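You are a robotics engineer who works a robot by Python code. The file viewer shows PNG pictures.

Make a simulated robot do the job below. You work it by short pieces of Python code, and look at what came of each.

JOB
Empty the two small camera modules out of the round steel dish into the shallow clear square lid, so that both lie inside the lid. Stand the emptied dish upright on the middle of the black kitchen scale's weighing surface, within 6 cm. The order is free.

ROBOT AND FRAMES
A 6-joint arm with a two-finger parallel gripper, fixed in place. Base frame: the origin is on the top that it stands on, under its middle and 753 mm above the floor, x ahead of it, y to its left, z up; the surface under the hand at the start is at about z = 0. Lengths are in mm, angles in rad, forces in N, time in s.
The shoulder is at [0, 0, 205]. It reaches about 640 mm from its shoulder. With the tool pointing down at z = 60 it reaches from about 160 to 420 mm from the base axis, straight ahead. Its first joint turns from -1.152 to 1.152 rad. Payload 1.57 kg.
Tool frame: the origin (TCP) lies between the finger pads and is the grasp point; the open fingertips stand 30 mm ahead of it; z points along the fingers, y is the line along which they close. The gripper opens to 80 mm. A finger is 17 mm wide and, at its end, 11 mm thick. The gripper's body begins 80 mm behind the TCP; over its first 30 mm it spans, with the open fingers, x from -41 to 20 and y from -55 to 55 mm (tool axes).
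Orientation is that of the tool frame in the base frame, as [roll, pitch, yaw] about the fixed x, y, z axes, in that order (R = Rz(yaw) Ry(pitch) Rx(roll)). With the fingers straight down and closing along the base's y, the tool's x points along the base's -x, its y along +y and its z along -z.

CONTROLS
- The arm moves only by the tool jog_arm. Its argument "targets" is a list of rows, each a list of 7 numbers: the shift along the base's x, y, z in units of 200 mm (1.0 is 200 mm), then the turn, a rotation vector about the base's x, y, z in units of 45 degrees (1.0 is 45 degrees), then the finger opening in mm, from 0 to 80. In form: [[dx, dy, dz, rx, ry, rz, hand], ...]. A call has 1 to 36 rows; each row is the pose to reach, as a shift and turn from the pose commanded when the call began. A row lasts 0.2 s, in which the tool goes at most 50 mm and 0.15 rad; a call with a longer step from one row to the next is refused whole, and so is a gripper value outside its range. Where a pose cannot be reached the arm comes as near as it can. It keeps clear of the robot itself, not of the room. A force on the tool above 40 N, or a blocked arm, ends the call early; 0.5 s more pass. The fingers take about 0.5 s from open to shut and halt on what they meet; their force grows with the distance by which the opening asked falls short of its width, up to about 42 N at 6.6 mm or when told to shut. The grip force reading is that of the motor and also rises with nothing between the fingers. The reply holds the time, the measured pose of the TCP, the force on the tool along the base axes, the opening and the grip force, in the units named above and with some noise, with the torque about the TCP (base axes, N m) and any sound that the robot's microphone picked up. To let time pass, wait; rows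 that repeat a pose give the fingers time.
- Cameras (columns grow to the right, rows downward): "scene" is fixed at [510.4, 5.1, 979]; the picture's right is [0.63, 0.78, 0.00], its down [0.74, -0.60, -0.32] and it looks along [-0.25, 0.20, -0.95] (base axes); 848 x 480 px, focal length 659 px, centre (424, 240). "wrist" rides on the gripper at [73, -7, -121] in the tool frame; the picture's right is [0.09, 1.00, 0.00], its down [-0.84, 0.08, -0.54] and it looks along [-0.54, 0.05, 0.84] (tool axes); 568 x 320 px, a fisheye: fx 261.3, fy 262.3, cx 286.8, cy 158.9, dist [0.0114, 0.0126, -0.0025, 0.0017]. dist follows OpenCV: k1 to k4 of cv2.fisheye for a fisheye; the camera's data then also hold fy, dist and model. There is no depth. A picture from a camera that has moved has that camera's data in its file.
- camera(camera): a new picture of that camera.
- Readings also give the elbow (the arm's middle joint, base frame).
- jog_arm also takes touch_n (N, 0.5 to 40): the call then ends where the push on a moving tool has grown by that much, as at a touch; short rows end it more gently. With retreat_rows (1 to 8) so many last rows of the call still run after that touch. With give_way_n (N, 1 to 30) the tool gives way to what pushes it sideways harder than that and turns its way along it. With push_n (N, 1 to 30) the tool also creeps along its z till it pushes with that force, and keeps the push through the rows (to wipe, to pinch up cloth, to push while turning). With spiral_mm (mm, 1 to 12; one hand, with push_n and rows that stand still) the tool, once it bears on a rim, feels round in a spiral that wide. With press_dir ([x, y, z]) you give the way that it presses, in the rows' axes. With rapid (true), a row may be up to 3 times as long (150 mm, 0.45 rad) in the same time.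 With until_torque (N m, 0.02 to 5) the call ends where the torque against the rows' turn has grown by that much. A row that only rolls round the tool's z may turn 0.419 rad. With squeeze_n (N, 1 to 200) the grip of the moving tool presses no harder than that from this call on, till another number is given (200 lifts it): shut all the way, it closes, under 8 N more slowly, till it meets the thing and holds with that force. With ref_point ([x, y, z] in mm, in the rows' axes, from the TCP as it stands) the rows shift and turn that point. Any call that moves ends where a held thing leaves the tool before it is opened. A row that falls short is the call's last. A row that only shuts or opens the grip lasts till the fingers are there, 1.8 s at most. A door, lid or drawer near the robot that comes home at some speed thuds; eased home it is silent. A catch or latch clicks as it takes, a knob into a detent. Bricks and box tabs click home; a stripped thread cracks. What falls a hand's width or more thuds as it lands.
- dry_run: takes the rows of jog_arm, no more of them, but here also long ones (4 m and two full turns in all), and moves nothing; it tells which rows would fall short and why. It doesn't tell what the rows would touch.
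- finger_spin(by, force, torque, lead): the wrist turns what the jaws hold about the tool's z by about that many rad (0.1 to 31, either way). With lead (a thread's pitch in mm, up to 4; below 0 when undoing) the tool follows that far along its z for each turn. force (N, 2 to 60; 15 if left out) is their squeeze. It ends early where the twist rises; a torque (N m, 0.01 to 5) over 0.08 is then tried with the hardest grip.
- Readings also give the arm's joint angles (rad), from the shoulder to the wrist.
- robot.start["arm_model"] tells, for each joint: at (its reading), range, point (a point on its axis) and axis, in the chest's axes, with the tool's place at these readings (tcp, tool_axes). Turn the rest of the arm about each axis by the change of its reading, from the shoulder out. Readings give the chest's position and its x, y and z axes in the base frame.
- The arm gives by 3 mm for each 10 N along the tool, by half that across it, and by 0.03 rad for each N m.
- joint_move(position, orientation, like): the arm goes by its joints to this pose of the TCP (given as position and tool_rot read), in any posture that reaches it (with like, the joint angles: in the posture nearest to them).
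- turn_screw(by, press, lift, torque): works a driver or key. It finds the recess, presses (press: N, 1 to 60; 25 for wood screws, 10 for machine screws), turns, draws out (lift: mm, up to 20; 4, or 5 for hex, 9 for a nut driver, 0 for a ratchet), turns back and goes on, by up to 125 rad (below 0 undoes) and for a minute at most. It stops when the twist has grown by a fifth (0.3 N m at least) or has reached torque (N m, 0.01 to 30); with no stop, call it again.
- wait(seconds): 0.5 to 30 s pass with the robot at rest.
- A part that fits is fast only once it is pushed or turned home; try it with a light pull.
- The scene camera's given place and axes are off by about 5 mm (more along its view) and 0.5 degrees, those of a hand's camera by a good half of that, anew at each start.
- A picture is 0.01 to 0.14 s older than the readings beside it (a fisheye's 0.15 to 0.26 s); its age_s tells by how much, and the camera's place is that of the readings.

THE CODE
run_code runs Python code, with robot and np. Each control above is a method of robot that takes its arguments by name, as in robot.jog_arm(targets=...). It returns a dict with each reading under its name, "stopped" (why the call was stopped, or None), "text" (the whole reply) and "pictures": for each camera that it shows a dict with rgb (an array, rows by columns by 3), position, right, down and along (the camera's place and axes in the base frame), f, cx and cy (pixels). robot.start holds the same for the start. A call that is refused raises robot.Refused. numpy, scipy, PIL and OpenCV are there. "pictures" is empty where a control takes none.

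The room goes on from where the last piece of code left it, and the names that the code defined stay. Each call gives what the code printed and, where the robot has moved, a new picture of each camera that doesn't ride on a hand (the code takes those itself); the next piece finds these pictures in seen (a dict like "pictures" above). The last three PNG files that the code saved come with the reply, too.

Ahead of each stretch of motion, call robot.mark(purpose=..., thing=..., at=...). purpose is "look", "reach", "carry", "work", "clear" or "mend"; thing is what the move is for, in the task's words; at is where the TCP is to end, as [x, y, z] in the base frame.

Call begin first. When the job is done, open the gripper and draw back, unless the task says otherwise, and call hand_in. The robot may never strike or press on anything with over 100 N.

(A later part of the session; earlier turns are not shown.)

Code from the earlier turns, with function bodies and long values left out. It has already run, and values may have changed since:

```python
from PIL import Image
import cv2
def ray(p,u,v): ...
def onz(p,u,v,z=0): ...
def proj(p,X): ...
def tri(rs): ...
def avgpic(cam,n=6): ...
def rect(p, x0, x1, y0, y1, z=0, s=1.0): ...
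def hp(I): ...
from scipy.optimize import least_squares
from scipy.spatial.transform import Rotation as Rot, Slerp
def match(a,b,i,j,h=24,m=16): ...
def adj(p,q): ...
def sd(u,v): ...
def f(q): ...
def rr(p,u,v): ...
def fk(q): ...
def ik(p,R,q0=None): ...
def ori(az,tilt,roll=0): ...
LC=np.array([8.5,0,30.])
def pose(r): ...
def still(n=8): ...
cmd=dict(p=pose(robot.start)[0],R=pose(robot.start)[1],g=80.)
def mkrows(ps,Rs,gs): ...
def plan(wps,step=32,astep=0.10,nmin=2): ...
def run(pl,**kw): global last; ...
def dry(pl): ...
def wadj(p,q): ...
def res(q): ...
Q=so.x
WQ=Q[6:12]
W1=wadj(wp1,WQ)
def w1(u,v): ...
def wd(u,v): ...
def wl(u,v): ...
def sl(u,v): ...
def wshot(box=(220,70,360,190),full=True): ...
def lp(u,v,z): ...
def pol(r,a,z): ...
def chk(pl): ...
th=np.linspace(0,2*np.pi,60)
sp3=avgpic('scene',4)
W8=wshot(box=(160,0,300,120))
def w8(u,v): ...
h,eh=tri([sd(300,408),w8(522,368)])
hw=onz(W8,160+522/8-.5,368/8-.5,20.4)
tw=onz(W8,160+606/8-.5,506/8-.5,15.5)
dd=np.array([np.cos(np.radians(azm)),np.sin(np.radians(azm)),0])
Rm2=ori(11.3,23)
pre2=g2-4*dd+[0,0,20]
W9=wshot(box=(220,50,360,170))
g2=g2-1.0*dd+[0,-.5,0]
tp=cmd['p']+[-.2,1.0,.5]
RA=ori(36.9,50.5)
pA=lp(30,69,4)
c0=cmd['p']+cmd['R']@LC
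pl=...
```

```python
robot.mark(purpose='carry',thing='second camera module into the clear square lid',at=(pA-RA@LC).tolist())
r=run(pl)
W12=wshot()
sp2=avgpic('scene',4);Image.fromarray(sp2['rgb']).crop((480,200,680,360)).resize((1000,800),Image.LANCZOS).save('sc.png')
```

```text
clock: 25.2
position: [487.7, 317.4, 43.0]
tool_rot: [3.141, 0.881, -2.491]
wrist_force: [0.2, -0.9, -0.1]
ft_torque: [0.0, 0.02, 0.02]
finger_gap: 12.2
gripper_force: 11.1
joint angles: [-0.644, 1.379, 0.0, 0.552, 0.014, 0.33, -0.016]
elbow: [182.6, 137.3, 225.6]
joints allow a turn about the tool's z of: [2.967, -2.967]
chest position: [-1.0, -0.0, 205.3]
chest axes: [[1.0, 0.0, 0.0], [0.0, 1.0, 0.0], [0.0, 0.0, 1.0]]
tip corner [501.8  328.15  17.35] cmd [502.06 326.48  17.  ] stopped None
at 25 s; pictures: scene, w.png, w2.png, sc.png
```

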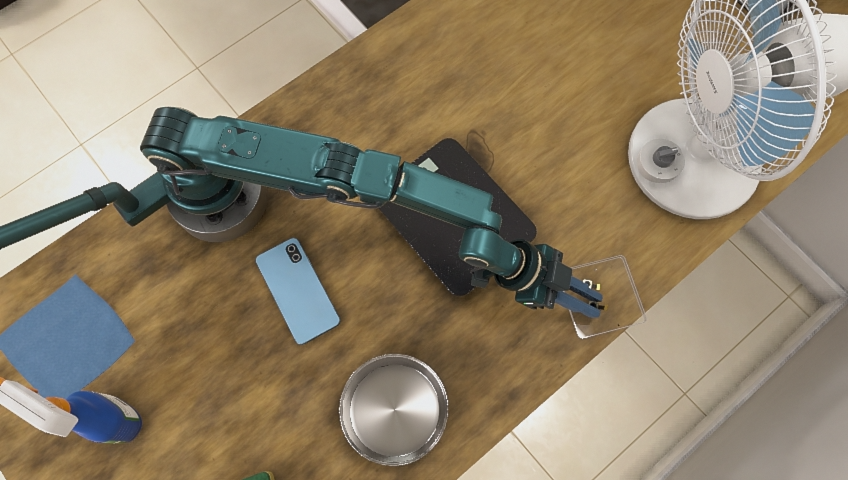

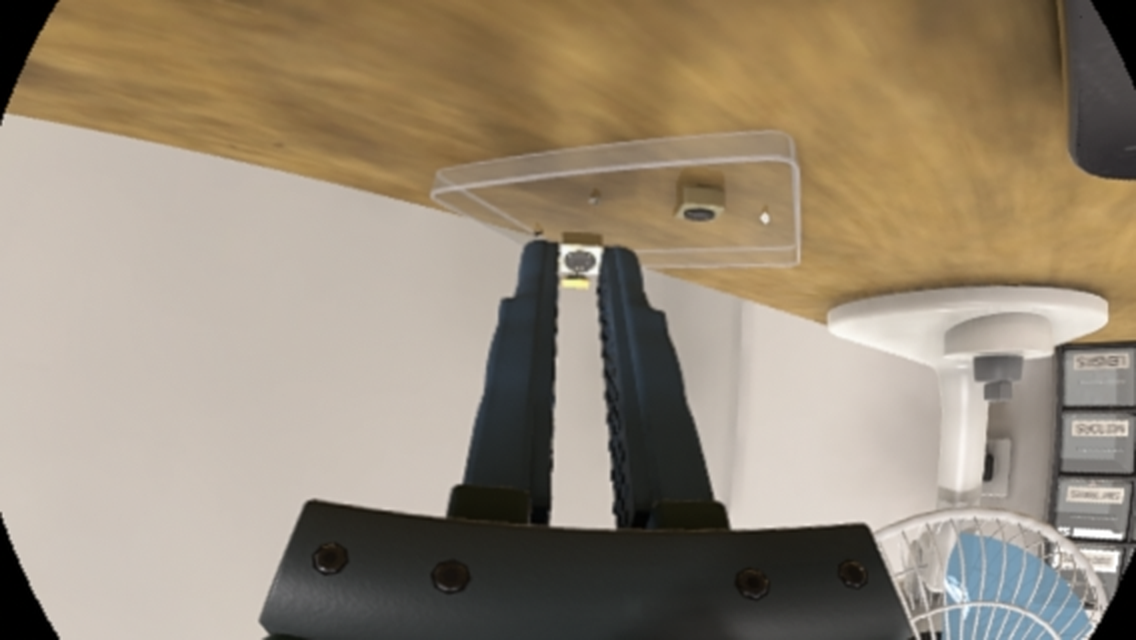

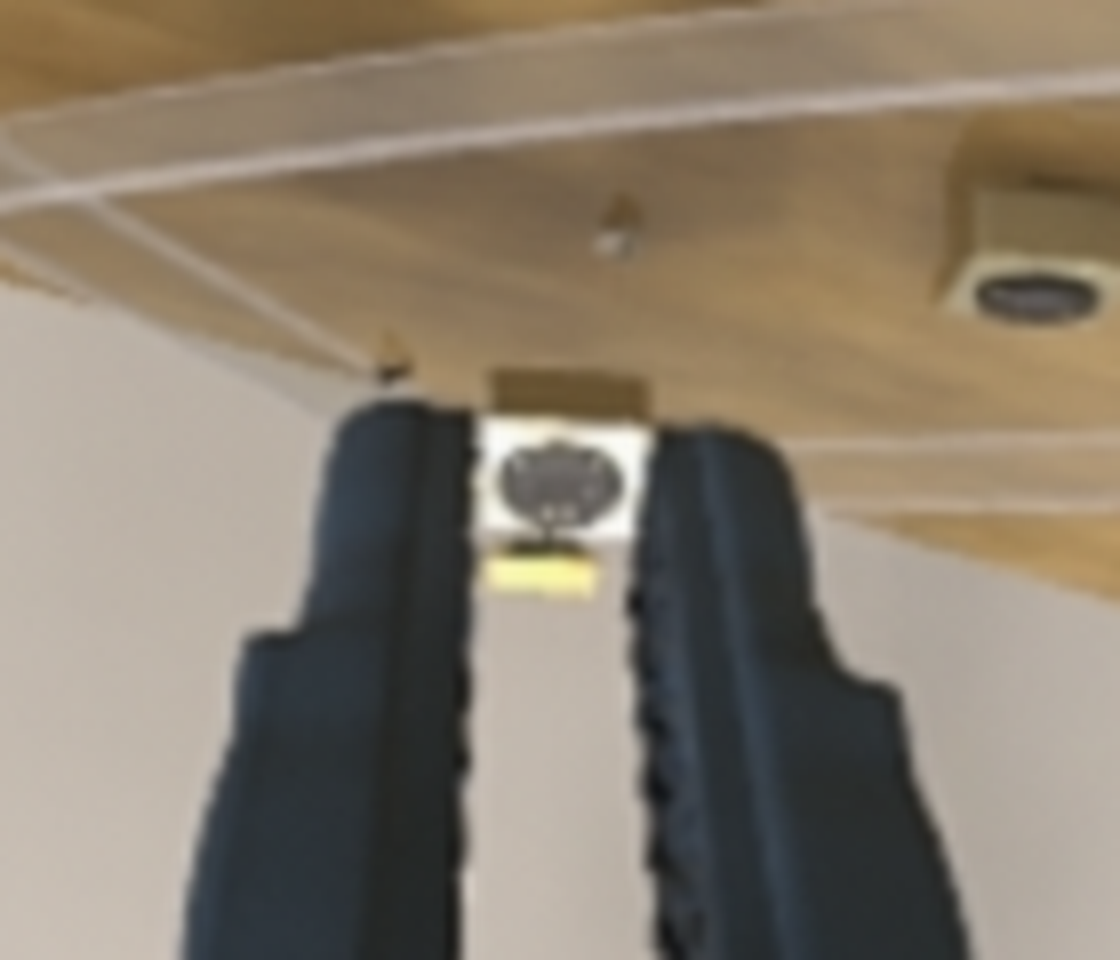

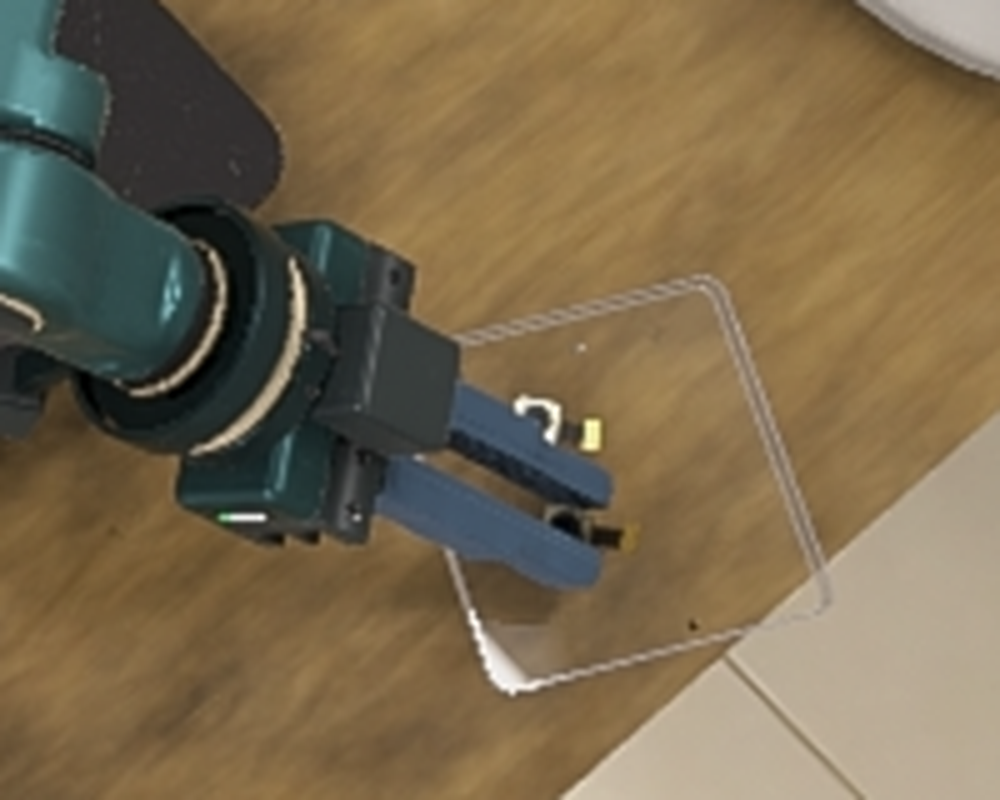

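```python
pl=plan([(pA+[0,0,-1.6],RA,0)],step=5)
robot.mark(purpose='carry',thing='second camera module into the clear square lid',at=pl[0][-1].tolist())
r=run(pl,touch_n=2)
p,R=pose(r)
if (p+R@LC)[2]<6:
    robot.mark(purpose='clear',thing='second camera module, laid in the lid',at=cmd['p'].tolist())
    r=run(([cmd['p']],[cmd['R']],[24]))
W13=wshot()
```

```text
clock: 27.0
position: [487.5, 318.0, 30.1]
tool_rot: [3.141, 0.881, -2.491]
wrist_force: [-0.6, -0.1, 0.9]
ft_torque: [0.01, -0.02, 0.0]
finger_gap: 12.2
gripper_force: 11.3
joint angles: [-0.644, 1.429, 0.0, 0.506, 0.014, 0.323, -0.016]
elbow: [181.4, 136.7, 213.4]
joints allow a turn about the tool's z of: [2.967, -2.967]
chest position: [-1.0, -0.0, 205.3]
chest axes: [[1.0, 0.0, 0.0], [0.0, 1.0, 0.0], [0.0, 0.0, 1.0]]
stopped in row 5: the force on the tool changed by as much as was asked; the commanded pose now lies on the row's line, as far along as the tool got
tip corner [501.6  328.75   4.45] cmd [501.6  328.75   4.45] stopped stopped in row 5: the force on the tool changed by as much as was asked; the commanded pose now lies on the row's line, as far along as the tool got
clock: 27.7
position: [487.5, 317.9, 29.9]
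tool_rot: [3.141, 0.881, -2.492]
wrist_force: [-0.5, -0.5, -0.1]
mean force: [-0.02, 0.13, 0.19]
ft_torque: [-0.03, -0.02, 0.02]
finger_gap: 24.5
gripper_force: 0.1
joint angles: [-0.644, 1.429, 0.0, 0.508, 0.014, 0.323, -0.016]
elbow: [181.4, 136.7, 213.4]
joints allow a turn about the tool's z of: [2.967, -2.967]
chest position: [-1.0, -0.0, 205.3]
chest axes: [[1.0, 0.0, 0.0], [0.0, 1.0, 0.0], [0.0, 0.0, 1.0]]
tip corner [501.61 328.64   4.25] cmd [501.6  328.75   4.45] stopped None
at 28 s; pictures: scene, w.png, w2.png
```

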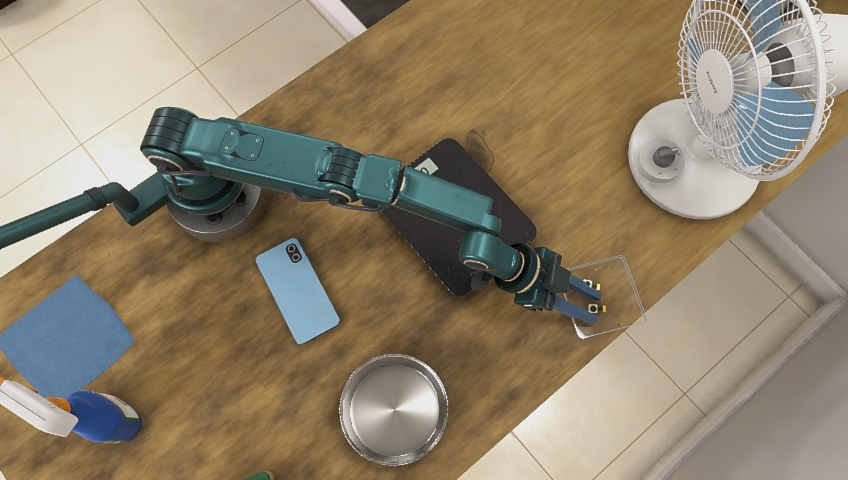

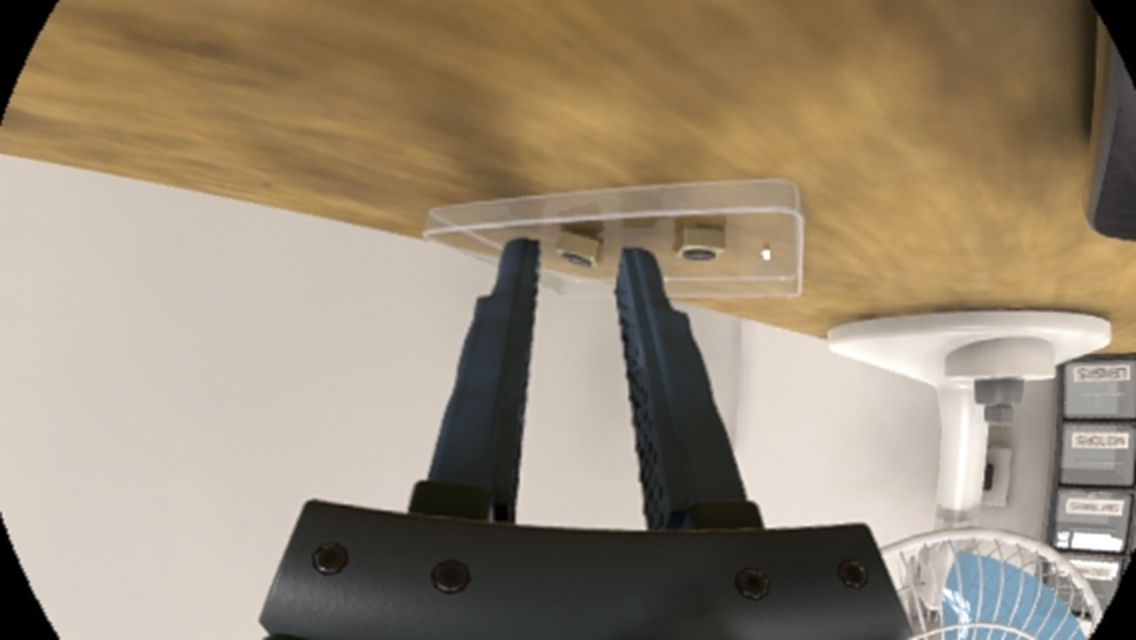

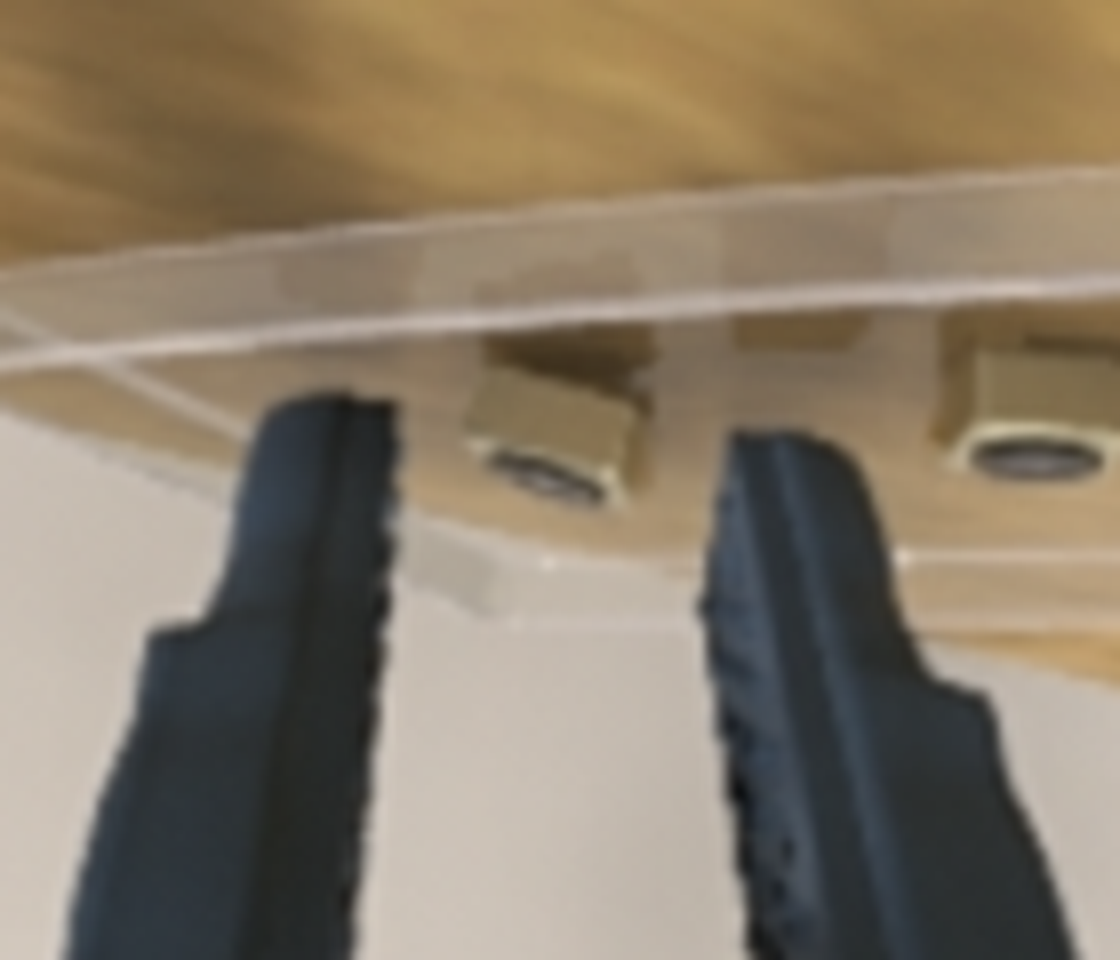

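```python
def circ(rays,q0,fix=None):
    def f(q):
        return [np.hypot(*((o+d*(q[2]-o[2])/d[2])[:2]-q[:2]))-q[3] for o,d in rays]+([] if fix is None else [(q[i]-v)*5 for i,v in fix.items()])
    s=least_squares(f,q0);return s.x,np.abs(s.fun).max()
def a6(u,v): return ray(W1,210+u/6-.5,30+v/6-.5)
def b2(u,v): return ray(W8,u/2-.5,v/2-.5)
outer=[a6(*p) for p in [(42,520),(60,430),(150,290),(540,108),(760,108),(1040,235),(1160,390),(1190,500),(1150,670),(1055,785),(490,930),(100,700)]]+[sd(*p) for p in [(115,450),(770,450),(445,113),(445,785)]]+[b2(283,135),b2(767,165),b2(545,335)]
print('outer rim',circ(outer,[433,9,42,75]))
inner=[a6(*p) for p in [(76,530),(90,620),(1152,500),(1130,630),(620,125),(850,150),(400,170)]]+[b2(299,135),b2(752,165)]
print('inner rim',circ(inner,[433,9,42,72],{2:41}))
floor=[a6(*p) for p in [(167,420),(180,330),(190,530),(1052,410),(1025,290),(1000,575),(850,700),(540,757),(400,725)]]+[b2(351,110),b2(715,125),b2(550,262)]+[sd(186,450),sd(712,420),sd(380,187),sd(470,728)]
print('floor',circ(floor,[433,9,14,63]))
def c2(u,v): return ray(W9,220+u/8-.5,50+v/8-.5)
print('foot',[np.hypot(*((lambda o,d:o+d*(1-o[2])/d[2])(*c2(*p))[:2]-[433,9])) for p in [(150,330),(400,170),(700,113),(1000,165)]])
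sp4=adj(sp3,Q[:6]);Image.fromarray(rect(sp4,120,400,150,390,19,3)).save('sc.png')
def dori(az,tilt,lean): return Rot.from_euler('z',az,degrees=True).as_matrix()@Rot.from_euler('x',-lean,degrees=True).as_matrix()@ori(0,tilt)
for az,tl in [(10,5),(10,10),(20,5),(20,10)]:
    R=dori(az,tl,19);n=np.array([-np.sin(np.radians(az)),np.cos(np.radians(az)),0])
    tip=np.array([433,9,18.])+65.5*n
    R2=dori(az+45,tl,19);n2=np.array([-np.sin(np.radians(az+45)),np.cos(np.radians(az+45)),0])
    tip2=np.array([260,268,37.])+65.5*n2
    print(az,tl,ik(tip-30*R[:,2],R),ik(tip+[0,0,70]-30*R[:,2],R),ik(tip2-30*R2[:,2],R2))
```

```text
outer rim (array([433.12,   9.17,  42.34,  75.18]), np.float64(1.9061611398434337))
inner rim (array([431.07,   9.02,  41.  ,  70.16]), np.float64(0.933968342895767))
floor (array([433.07,   9.2 ,  13.8 ,  63.29]), np.float64(1.116184173295352))
foot [np.float64(61.177645286490396), np.float64(58.21003956047793), np.float64(58.19494614819202), np.float64(59.50273249627752)]
10 5 (array([-0.46,  1.16,  0.  ,  0.74, -0.36,  1.27,  0.38]), np.float64(0.00675871801248897)) (array([-0.46,  1.13,  0.  ,  0.44, -0.34,  1.57,  0.27]), np.float64(2.7503016069858477)) (array([-1.12,  0.77,  0.  ,  1.36, -0.2 ,  0.98,  0.25]), np.float64(48.356422149515595))
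10 10 (array([-0.47,  1.  ,  0.  ,  1.09, -0.43,  1.01,  0.49]), np.float64(6.802195738344744e-05)) (array([-0.47,  0.92,  0.  ,  0.89, -0.38,  1.27,  0.37]), np.float64(9.784534473383628e-05)) (array([-1.12,  0.68,  0.  ,  1.56, -0.25,  0.78,  0.28]), np.float64(49.8079757477329))
20 5 (array([-0.46,  0.97,  0.  ,  1.13, -0.4 ,  1.02,  0.3 ]), np.float64(5.9499178023306316e-05)) (array([-0.46,  0.89,  0.  ,  0.94, -0.35,  1.28,  0.19]), np.float64(8.982803172520393e-05)) (array([-1.12,  0.66,  0.  ,  1.58, -0.23,  0.81,  0.11]), np.float64(46.822406967897535))
20 10 (array([-0.46,  0.87,  0.  ,  1.38, -0.49,  0.81,  0.4 ]), np.float64(4.113543232615611e-05)) (array([-0.46,  0.75,  0.  ,  1.21, -0.4 ,  1.06,  0.26]), np.float64(7.700149146684135e-05)) (array([-1.12,  0.58,  0.  ,  1.77, -0.29,  0.61,  0.16]), np.float64(45.52512346557584))
at 28 s; pictures: sc.png
```

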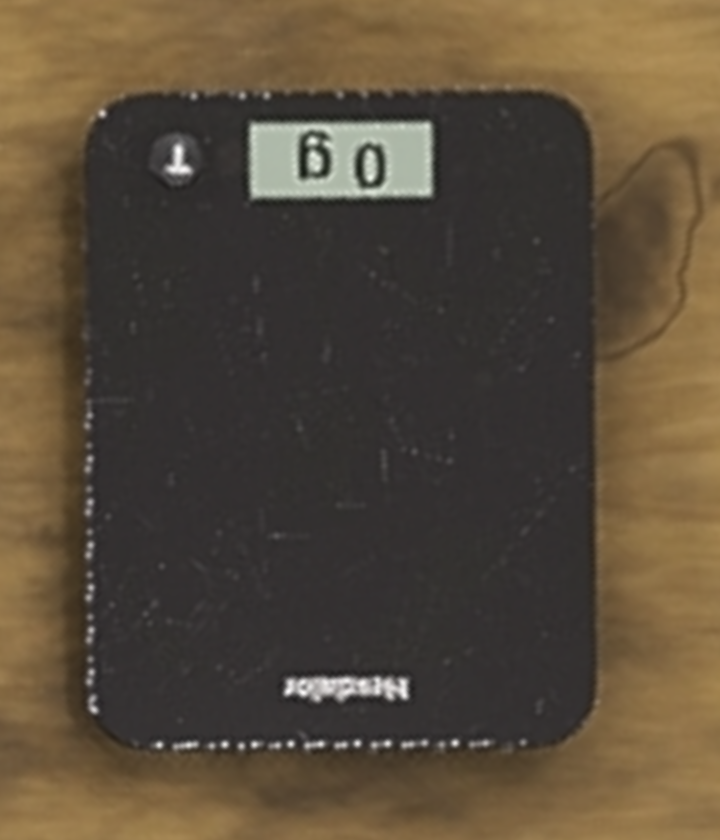

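```python
DC=np.array([433.1,9.2,0]);SC=np.array([270,264,19.])
def rimpose(C,az,tl=8,lean=-18):
    R=dori(az,tl,lean);n=-np.array([-np.sin(np.radians(az)),np.cos(np.radians(az)),0]);tdir=np.array([np.cos(np.radians(az)),np.sin(np.radians(az)),0])
    tip=C+[0,0,17.5]+65.6*n+12*np.tan(np.radians(tl))*tdir
    return tip+R@np.array([8.5,0,0]),R
for az,tl in [(0,8),(0,12),(-10,8),(-10,12)]:
    c,R=rimpose(DC,az,tl);c2_,R2=rimpose(SC,az+45,tl)
    print(az,tl,ik(c-R@LC,R),ik(c+[0,0,70]-R@LC,R),ik(c2_-R2@LC,R2))
gD,RD=rimpose(DC,-8,11)
c0=cmd['p']+cmd['R']@LC
pl=plan([(c0+[-9,-7,32],RA,24),(pol(540,22,88),ori(25,40),28),(pol(450,3,100),dori(2,20,-10),34),(gD-RD[:,2]*72+[4,14,0],dori(-7,12,-17),34),(gD-RD[:,2]*48,RD,34)],step=38,astep=.12)
chk(pl)
```

```text
0 8 (array([ 0.22,  1.26,  0.  ,  0.38,  0.34,  1.42, -0.24]), np.float64(2.2823693377282104)) (array([ 0.22,  1.15,  0.  ,  0.28,  0.33,  1.6 , -0.17]), np.float64(9.638986275688415)) (array([-0.49,  0.88,  0.  ,  1.07,  0.37,  1.16, -0.42]), np.float64(4.113174744015328e-05))
0 12 (array([ 0.23,  1.12,  0.  ,  0.68,  0.37,  1.22, -0.31]), np.float64(0.0035636625014838193)) (array([ 0.23,  1.07,  0.  ,  0.45,  0.35,  1.48, -0.2 ]), np.float64(1.564795875670318)) (array([-0.48,  0.82,  0.  ,  1.22,  0.42,  1.04, -0.48]), np.float64(1.7862723320502885e-05))
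-10 8 (array([ 0.22,  1.05,  0.  ,  0.84,  0.35,  1.15, -0.15]), np.float64(6.018528100701762e-05)) (array([ 0.22,  0.98,  0.  ,  0.62,  0.32,  1.42, -0.05]), np.float64(0.12380002790341114)) (array([-0.49,  0.77,  0.  ,  1.31,  0.39,  1.  , -0.3 ]), np.float64(3.6341171299394127e-05))
-10 12 (array([ 0.22,  0.96,  0.  ,  1.03,  0.38,  0.98, -0.2 ]), np.float64(7.796765641973344e-05)) (array([ 0.22,  0.86,  0.  ,  0.88,  0.34,  1.22, -0.1 ]), np.float64(7.63076384174393e-05)) (array([-0.48,  0.71,  0.  ,  1.43,  0.44,  0.87, -0.36]), np.float64(9.345295452874034e-06))
[497.33 327.26  17.31] [-0.65  1.32  0.    0.67  0.01  0.27 -0.01] 0.3 cam z 51 24
[492.61 321.05  37.78] [-0.65  1.2   0.    0.83 -0.01  0.23  0.02] 0.1 cam z 71 24
[494.29 298.52  57.88] [-0.62  1.1   0.    0.92 -0.04  0.27  0.04] 0.0 cam z 96 25
[497.51 262.2   73.91] [-0.57  1.02  0.    0.96 -0.06  0.37  0.06] 0.0 cam z 121 26
[500.19 222.09  84.73] [-0.5   0.96  0.    0.96 -0.06  0.49  0.07] 0.0 cam z 142 27
[500.01 186.65  89.86] [-0.44  0.92  0.    0.97 -0.02  0.58  0.05] 0.0 cam z 155 29
[494.46 151.78  93.48] [-0.37  0.88  0.    0.97  0.02  0.67  0.04] 0.0 cam z 167 30
[484.62 116.43  96.4 ] [-0.29  0.85  0.    0.98  0.06  0.77  0.04] 0.0 cam z 180 31
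[472.11  81.2   98.53] [-0.21  0.82  0.    0.97  0.11  0.88  0.03] 0.0 cam z 191 32
[458.54  46.7   99.74] [-0.12  0.81  0.    0.95  0.15  0.99  0.01] 0.0 cam z 201 33
[444.68  13.01  99.77] [-0.02  0.81  0.    0.92  0.2   1.08 -0.03] 0.0 cam z 208 34
[423.59 -23.46  95.83] [ 0.1   0.78  0.    0.97  0.26  1.13 -0.1 ] 0.0 cam z 209 34
[406.99 -53.54  87.21] [ 0.21  0.8   0.    0.97  0.32  1.19 -0.17] 0.0 cam z 204 34
[405.71 -64.43  74.45] [ 0.25  0.86  0.    0.93  0.35  1.21 -0.19] 0.0 cam z 193 34
[406.99 -67.57  60.77] [ 0.26  0.9   0.    0.92  0.36  1.19 -0.21] 0.0 cam z 179 34
every row is in reach
at 28 s; pictures: scene
```

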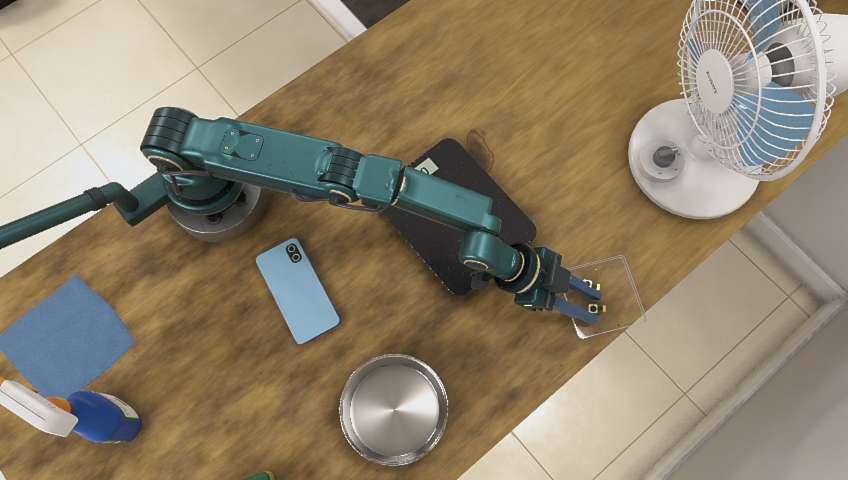

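```python
robot.mark(purpose='reach',thing='emptied round steel dish, by its rim',at=(gD-RD@LC).tolist())
r=run(pl)
def overlay(W,C):
    I=np.array(Image.fromarray(W['rgb']).resize((1136,640),Image.LANCZOS))
    for X in np.stack([C[0]+75.2*np.cos(th),C[1]+75.2*np.sin(th),0*th+42+C[2]],1):
        u=(proj(W,X)[0]+.5)*2;cv2.circle(I,(int(u[0]),int(u[1])),2,(255,0,0),-1)
    Image.fromarray(I).save('w.png')
W14=wadj(avgpic('wrist',3),WQ);overlay(W14,DC)
sp2=avgpic('scene',4);Image.fromarray(sp2['rgb']).crop((530,230,680,360)).resize((900,780),Image.LANCZOS).save('lid.png')
```

```text
clock: 31.2
position: [410.4, -77.8, 92.2]
tool_rot: [2.824, 0.188, 2.939]
wrist_force: [0.7, -0.3, -0.2]
ft_torque: [0.03, 0.03, -0.01]
finger_gap: 33.3
gripper_force: 0.1
joint angles: [0.262, 0.902, 0.0, 0.902, 0.356, 1.19, -0.199]
elbow: [184.9, -48.0, 328.5]
joints allow a turn about the tool's z of: [3.142, -2.793]
chest position: [-1.0, -0.0, 205.3]
chest axes: [[1.0, 0.0, 0.0], [0.0, 1.0, 0.0], [0.0, 0.0, 1.0]]
tip corner [409.32 -68.01  62.61] cmd [406.99 -67.57  60.77] stopped None
at 31 s; pictures: scene, w.png, lid.png
```

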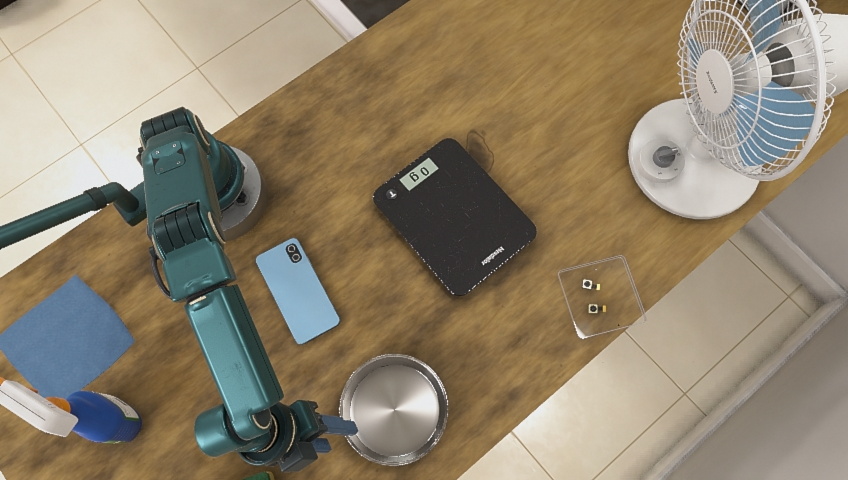

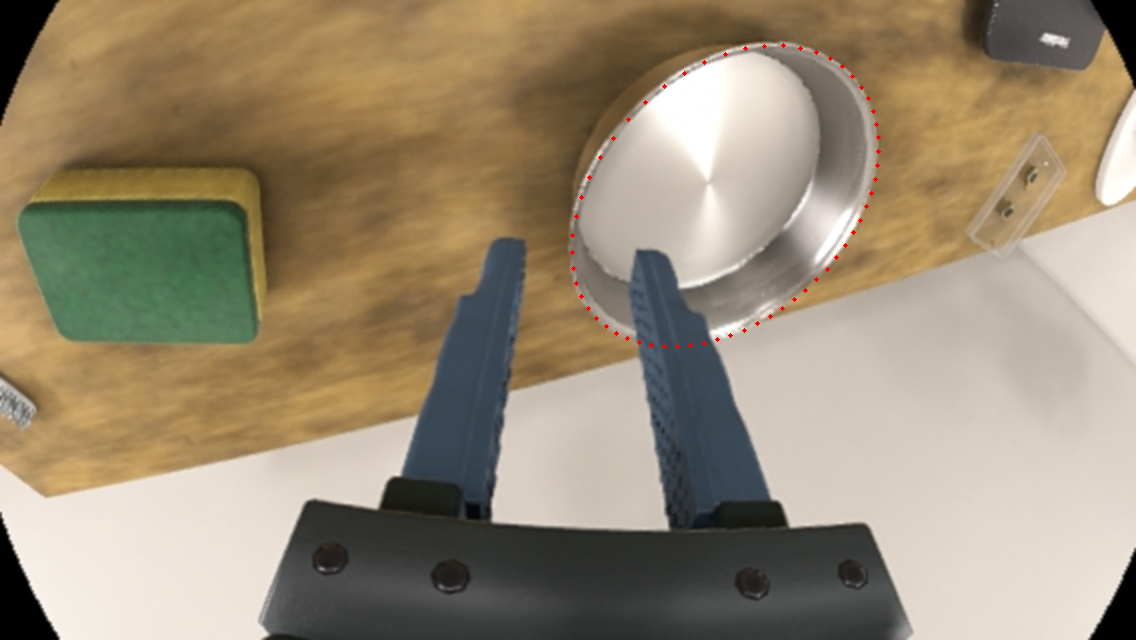

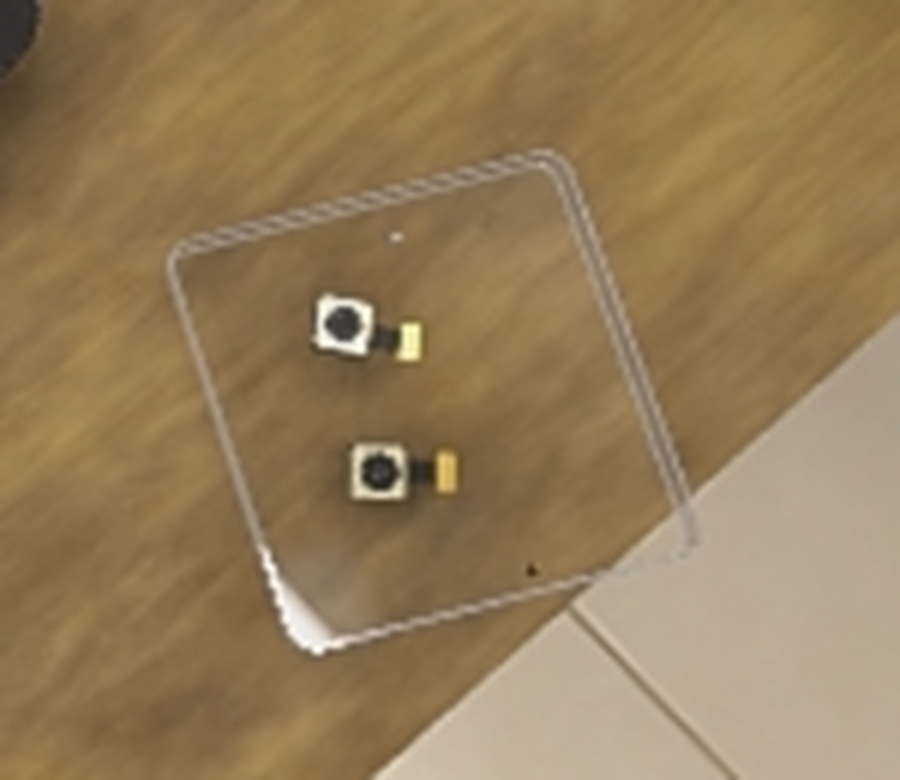

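```python
pl=plan([(gD+[0,-.5,.3],RD,26)],step=18)
robot.mark(purpose='reach',thing='emptied round steel dish, by its rim',at=pl[0][-1].tolist())
r=run(pl)
W15=wadj(avgpic('wrist',3),WQ);overlay(W15,DC)
```

```text
clock: 32.7
position: [422.0, -66.9, 46.0]
tool_rot: [2.823, 0.186, 2.938]
wrist_force: [0.7, 0.2, -0.4]
ft_torque: [0.02, 0.0, 0.02]
finger_gap: 27.3
gripper_force: 0.0
joint angles: [0.227, 1.016, 0.0, 0.911, 0.37, 1.07, -0.209]
elbow: [200.1, -44.8, 305.6]
joints allow a turn about the tool's z of: [3.142, -2.793]
chest position: [-1.0, -0.0, 205.3]
chest axes: [[1.0, 0.0, 0.0], [0.0, 1.0, 0.0], [0.0, 0.0, 1.0]]
tip corner [420.88 -57.07  16.43] cmd [418.09 -54.93  16.26] stopped None
at 33 s; pictures: scene, w.png
```

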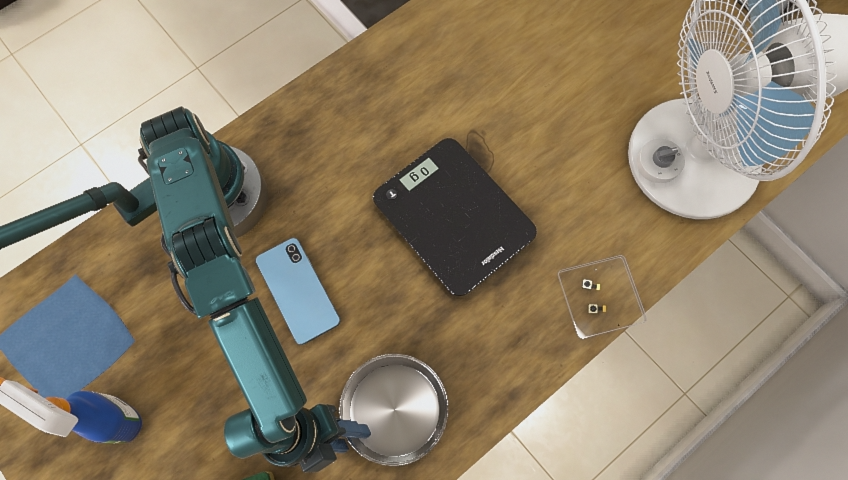

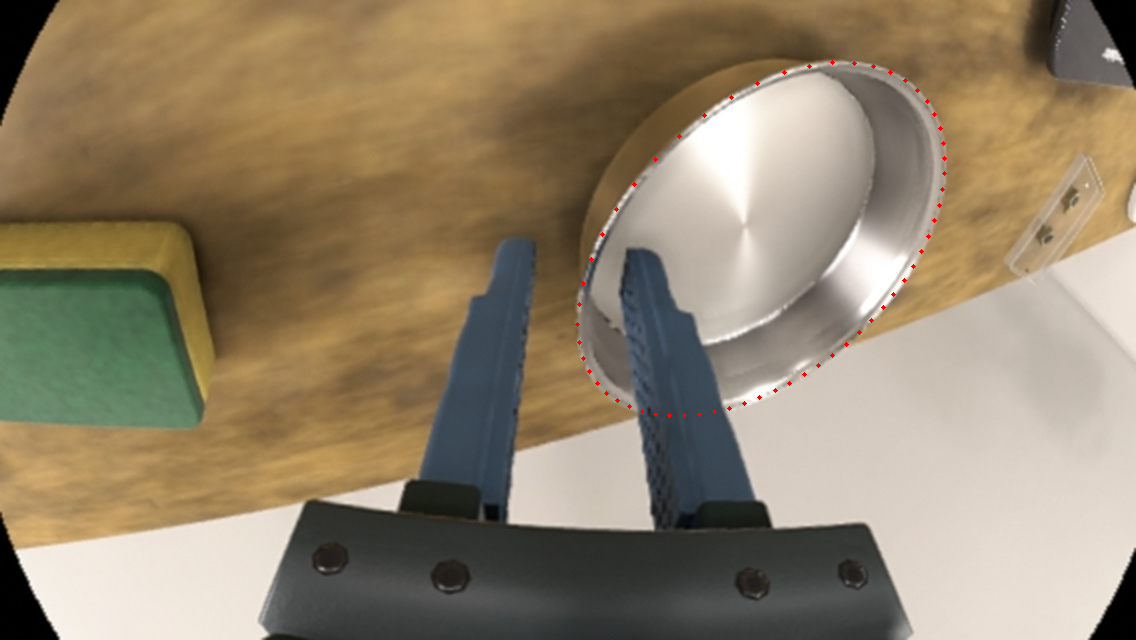

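```python
tp=cmd['p']+[-.8,1.6,0]
robot.mark(purpose='reach',thing='emptied round steel dish, by its rim',at=tp.tolist())
r=run(([tp],[cmd['R']],[0]),squeeze_n=38)
W16=wadj(avgpic('wrist',3),WQ);overlay(W16,DC)
```

```text
clock: 33.5
position: [419.6, -63.9, 47.9]
tool_rot: [2.814, 0.192, 2.942]
wrist_force: [-2.3, -0.5, 3.1]
ft_torque: [0.3, -0.21, 0.06]
finger_gap: 2.2
gripper_force: 42.0
joint angles: [0.229, 1.0, 0.0, 0.937, 0.386, 1.056, -0.225]
elbow: [195.1, -44.6, 307.2]
joints allow a turn about the tool's z of: [3.142, -2.793]
chest position: [-1.0, -0.0, 205.3]
chest axes: [[1.0, 0.0, 0.0], [0.0, 1.0, 0.0], [0.0, 0.0, 1.0]]
tip corner [418.65 -53.86  18.4 ] cmd [417.29 -53.33  16.26] stopped None
at 34 s; pictures: scene, w.png
```

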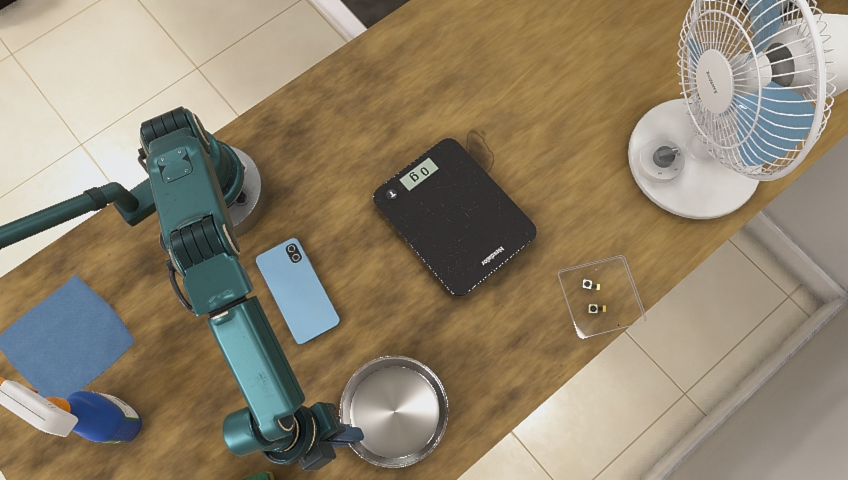

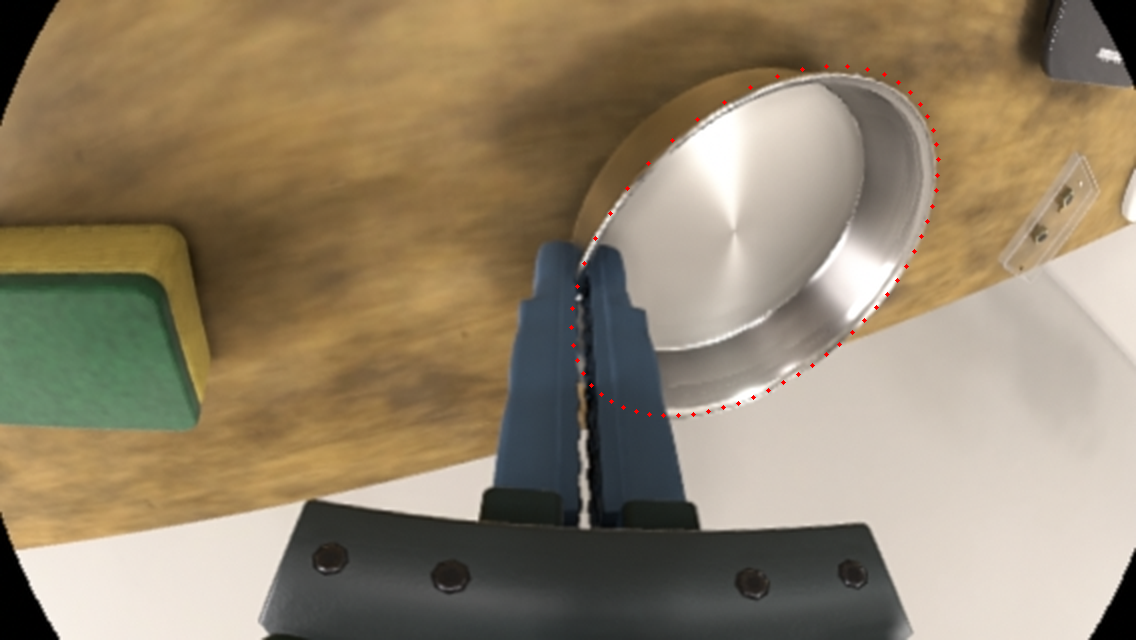

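```python
Tg=pose(r);c0=cmd['p']+cmd['R']@LC;Rg=cmd['R'].copy();DCg=np.array([435,8.,0]);off=c0-DCg
def dp(C,a,dl=0):
    Rz=Rot.from_euler('z',a,degrees=True).as_matrix()
    return (np.array(C)+Rz@off,dori(-8+a,11,-18+dl),0)
pl=plan([dp(DCg+[-3,2,35],0,1),dp(pol(418,13,66),12,1.5),dp(pol(392,34,66),34,1.5),dp(SC+[0,0,24],45,1.5)],step=27,astep=.09)
chk(pl)
```

```text
[416.65 -53.18  26.37] [ 0.22  0.98  0.    0.94  0.36  1.08 -0.2 ] 0.0 cam z 145 0
[415.2  -52.17  44.37] [ 0.21  0.93  0.    0.93  0.34  1.12 -0.17] 0.0 cam z 164 0
[412.64 -45.27  60.04] [ 0.19  0.89  0.    0.94  0.33  1.15 -0.15] 0.0 cam z 179 0
[409.77 -22.    72.05] [ 0.13  0.84  0.    0.97  0.32  1.17 -0.14] 0.0 cam z 192 0
[406.25   8.36  80.04] [ 0.06  0.81  0.    0.98  0.32  1.19 -0.14] 0.0 cam z 200 0
[401.66  35.12  82.26] [-0.01  0.8   0.    1.    0.32  1.18 -0.15] 0.0 cam z 202 0
[394.63  59.28  82.26] [-0.07  0.78  0.    1.04  0.33  1.17 -0.16] 0.0 cam z 202 0
[385.13  83.72  82.26] [-0.13  0.75  0.    1.09  0.33  1.15 -0.18] 0.0 cam z 202 0
[373.78 107.87  82.26] [-0.19  0.73  0.    1.14  0.33  1.13 -0.19] 0.0 cam z 202 0
[361.25 131.11  82.26] [-0.26  0.7   0.    1.18  0.34  1.12 -0.2 ] 0.0 cam z 202 0
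[348.18 152.85  82.26] [-0.32  0.69  0.    1.21  0.34  1.1  -0.22] 0.0 cam z 202 0
[334.35 172.71  79.82] [-0.38  0.67  0.    1.24  0.35  1.09 -0.23] 0.0 cam z 200 0
[318.3  191.05  70.78] [-0.45  0.67  0.    1.3   0.36  1.04 -0.26] 0.0 cam z 191 0
[306.76 202.55  63.09] [-0.49  0.67  0.    1.35  0.37  1.   -0.29] 0.0 cam z 183 0
[300.84 208.11  59.26] [-0.51  0.67  0.    1.37  0.37  0.98 -0.3 ] 0.0 cam z 179 0
every row is in reach
at 34 s; pictures: scene
```

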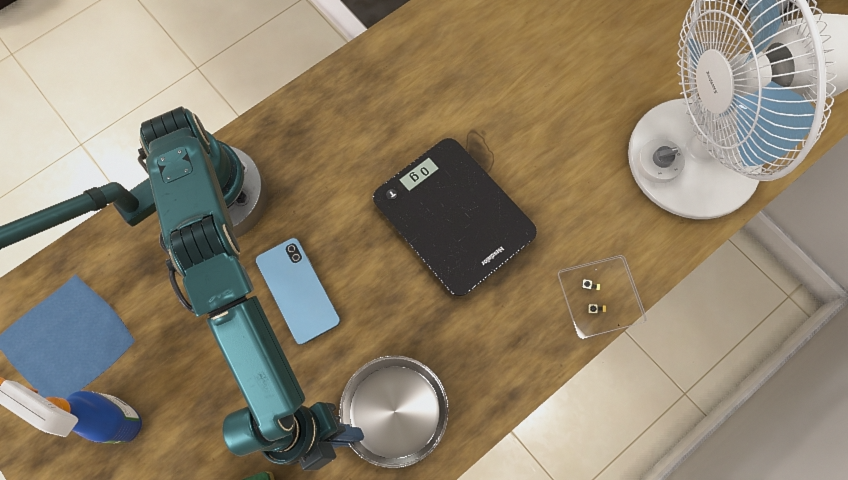

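```python
pl=plan([dp(DCg+[-3,2,35],0,-1.5),dp(pol(418,13,68),12,-2),dp(pol(392,34,68),34,-2),dp(SC+[0,0,28],45,-2)],step=27,astep=.09)
dry(pl)
e=dp(SC,45,-2)
robot.mark(purpose='carry',thing="emptied steel dish onto the middle of the kitchen scale",at=(e[0]-e[1]@LC).tolist())
r=run(pl)
W17=wadj(avgpic('wrist',3),WQ);overlay(W17,SC+[0,0,28])
sp5=adj(avgpic('scene',3),Q[:6]);Image.fromarray(sp5['rgb']).crop((370,130,560,310)).resize((950,900),Image.LANCZOS).save('sc.png')
Image.fromarray(W17['rgb']).crop((270,20,490,220)).resize((1100,1000),Image.LANCZOS).save('w2.png')
```

```text
every row is in reach
clock: 37.0
position: [311.6, 200.1, 92.5]
tool_rot: [2.793, 0.181, -2.566]
wrist_force: [0.0, 0.2, -3.7]
ft_torque: [-0.2, -0.14, -0.02]
finger_gap: 2.1
gripper_force: 42.1
joint angles: [-0.464, 0.686, 0.0, 1.319, 0.428, 1.038, -0.346]
elbow: [145.5, 69.7, 365.2]
joints allow a turn about the tool's z of: [3.316, -2.618]
chest position: [-1.0, -0.0, 205.3]
chest axes: [[1.0, 0.0, 0.0], [0.0, 1.0, 0.0], [0.0, 0.0, 1.0]]
tip corner [303.27 206.91  63.23] cmd [300.84 208.11  63.26] stopped None
at 37 s; pictures: scene, w.png, sc.png, w2.png
```

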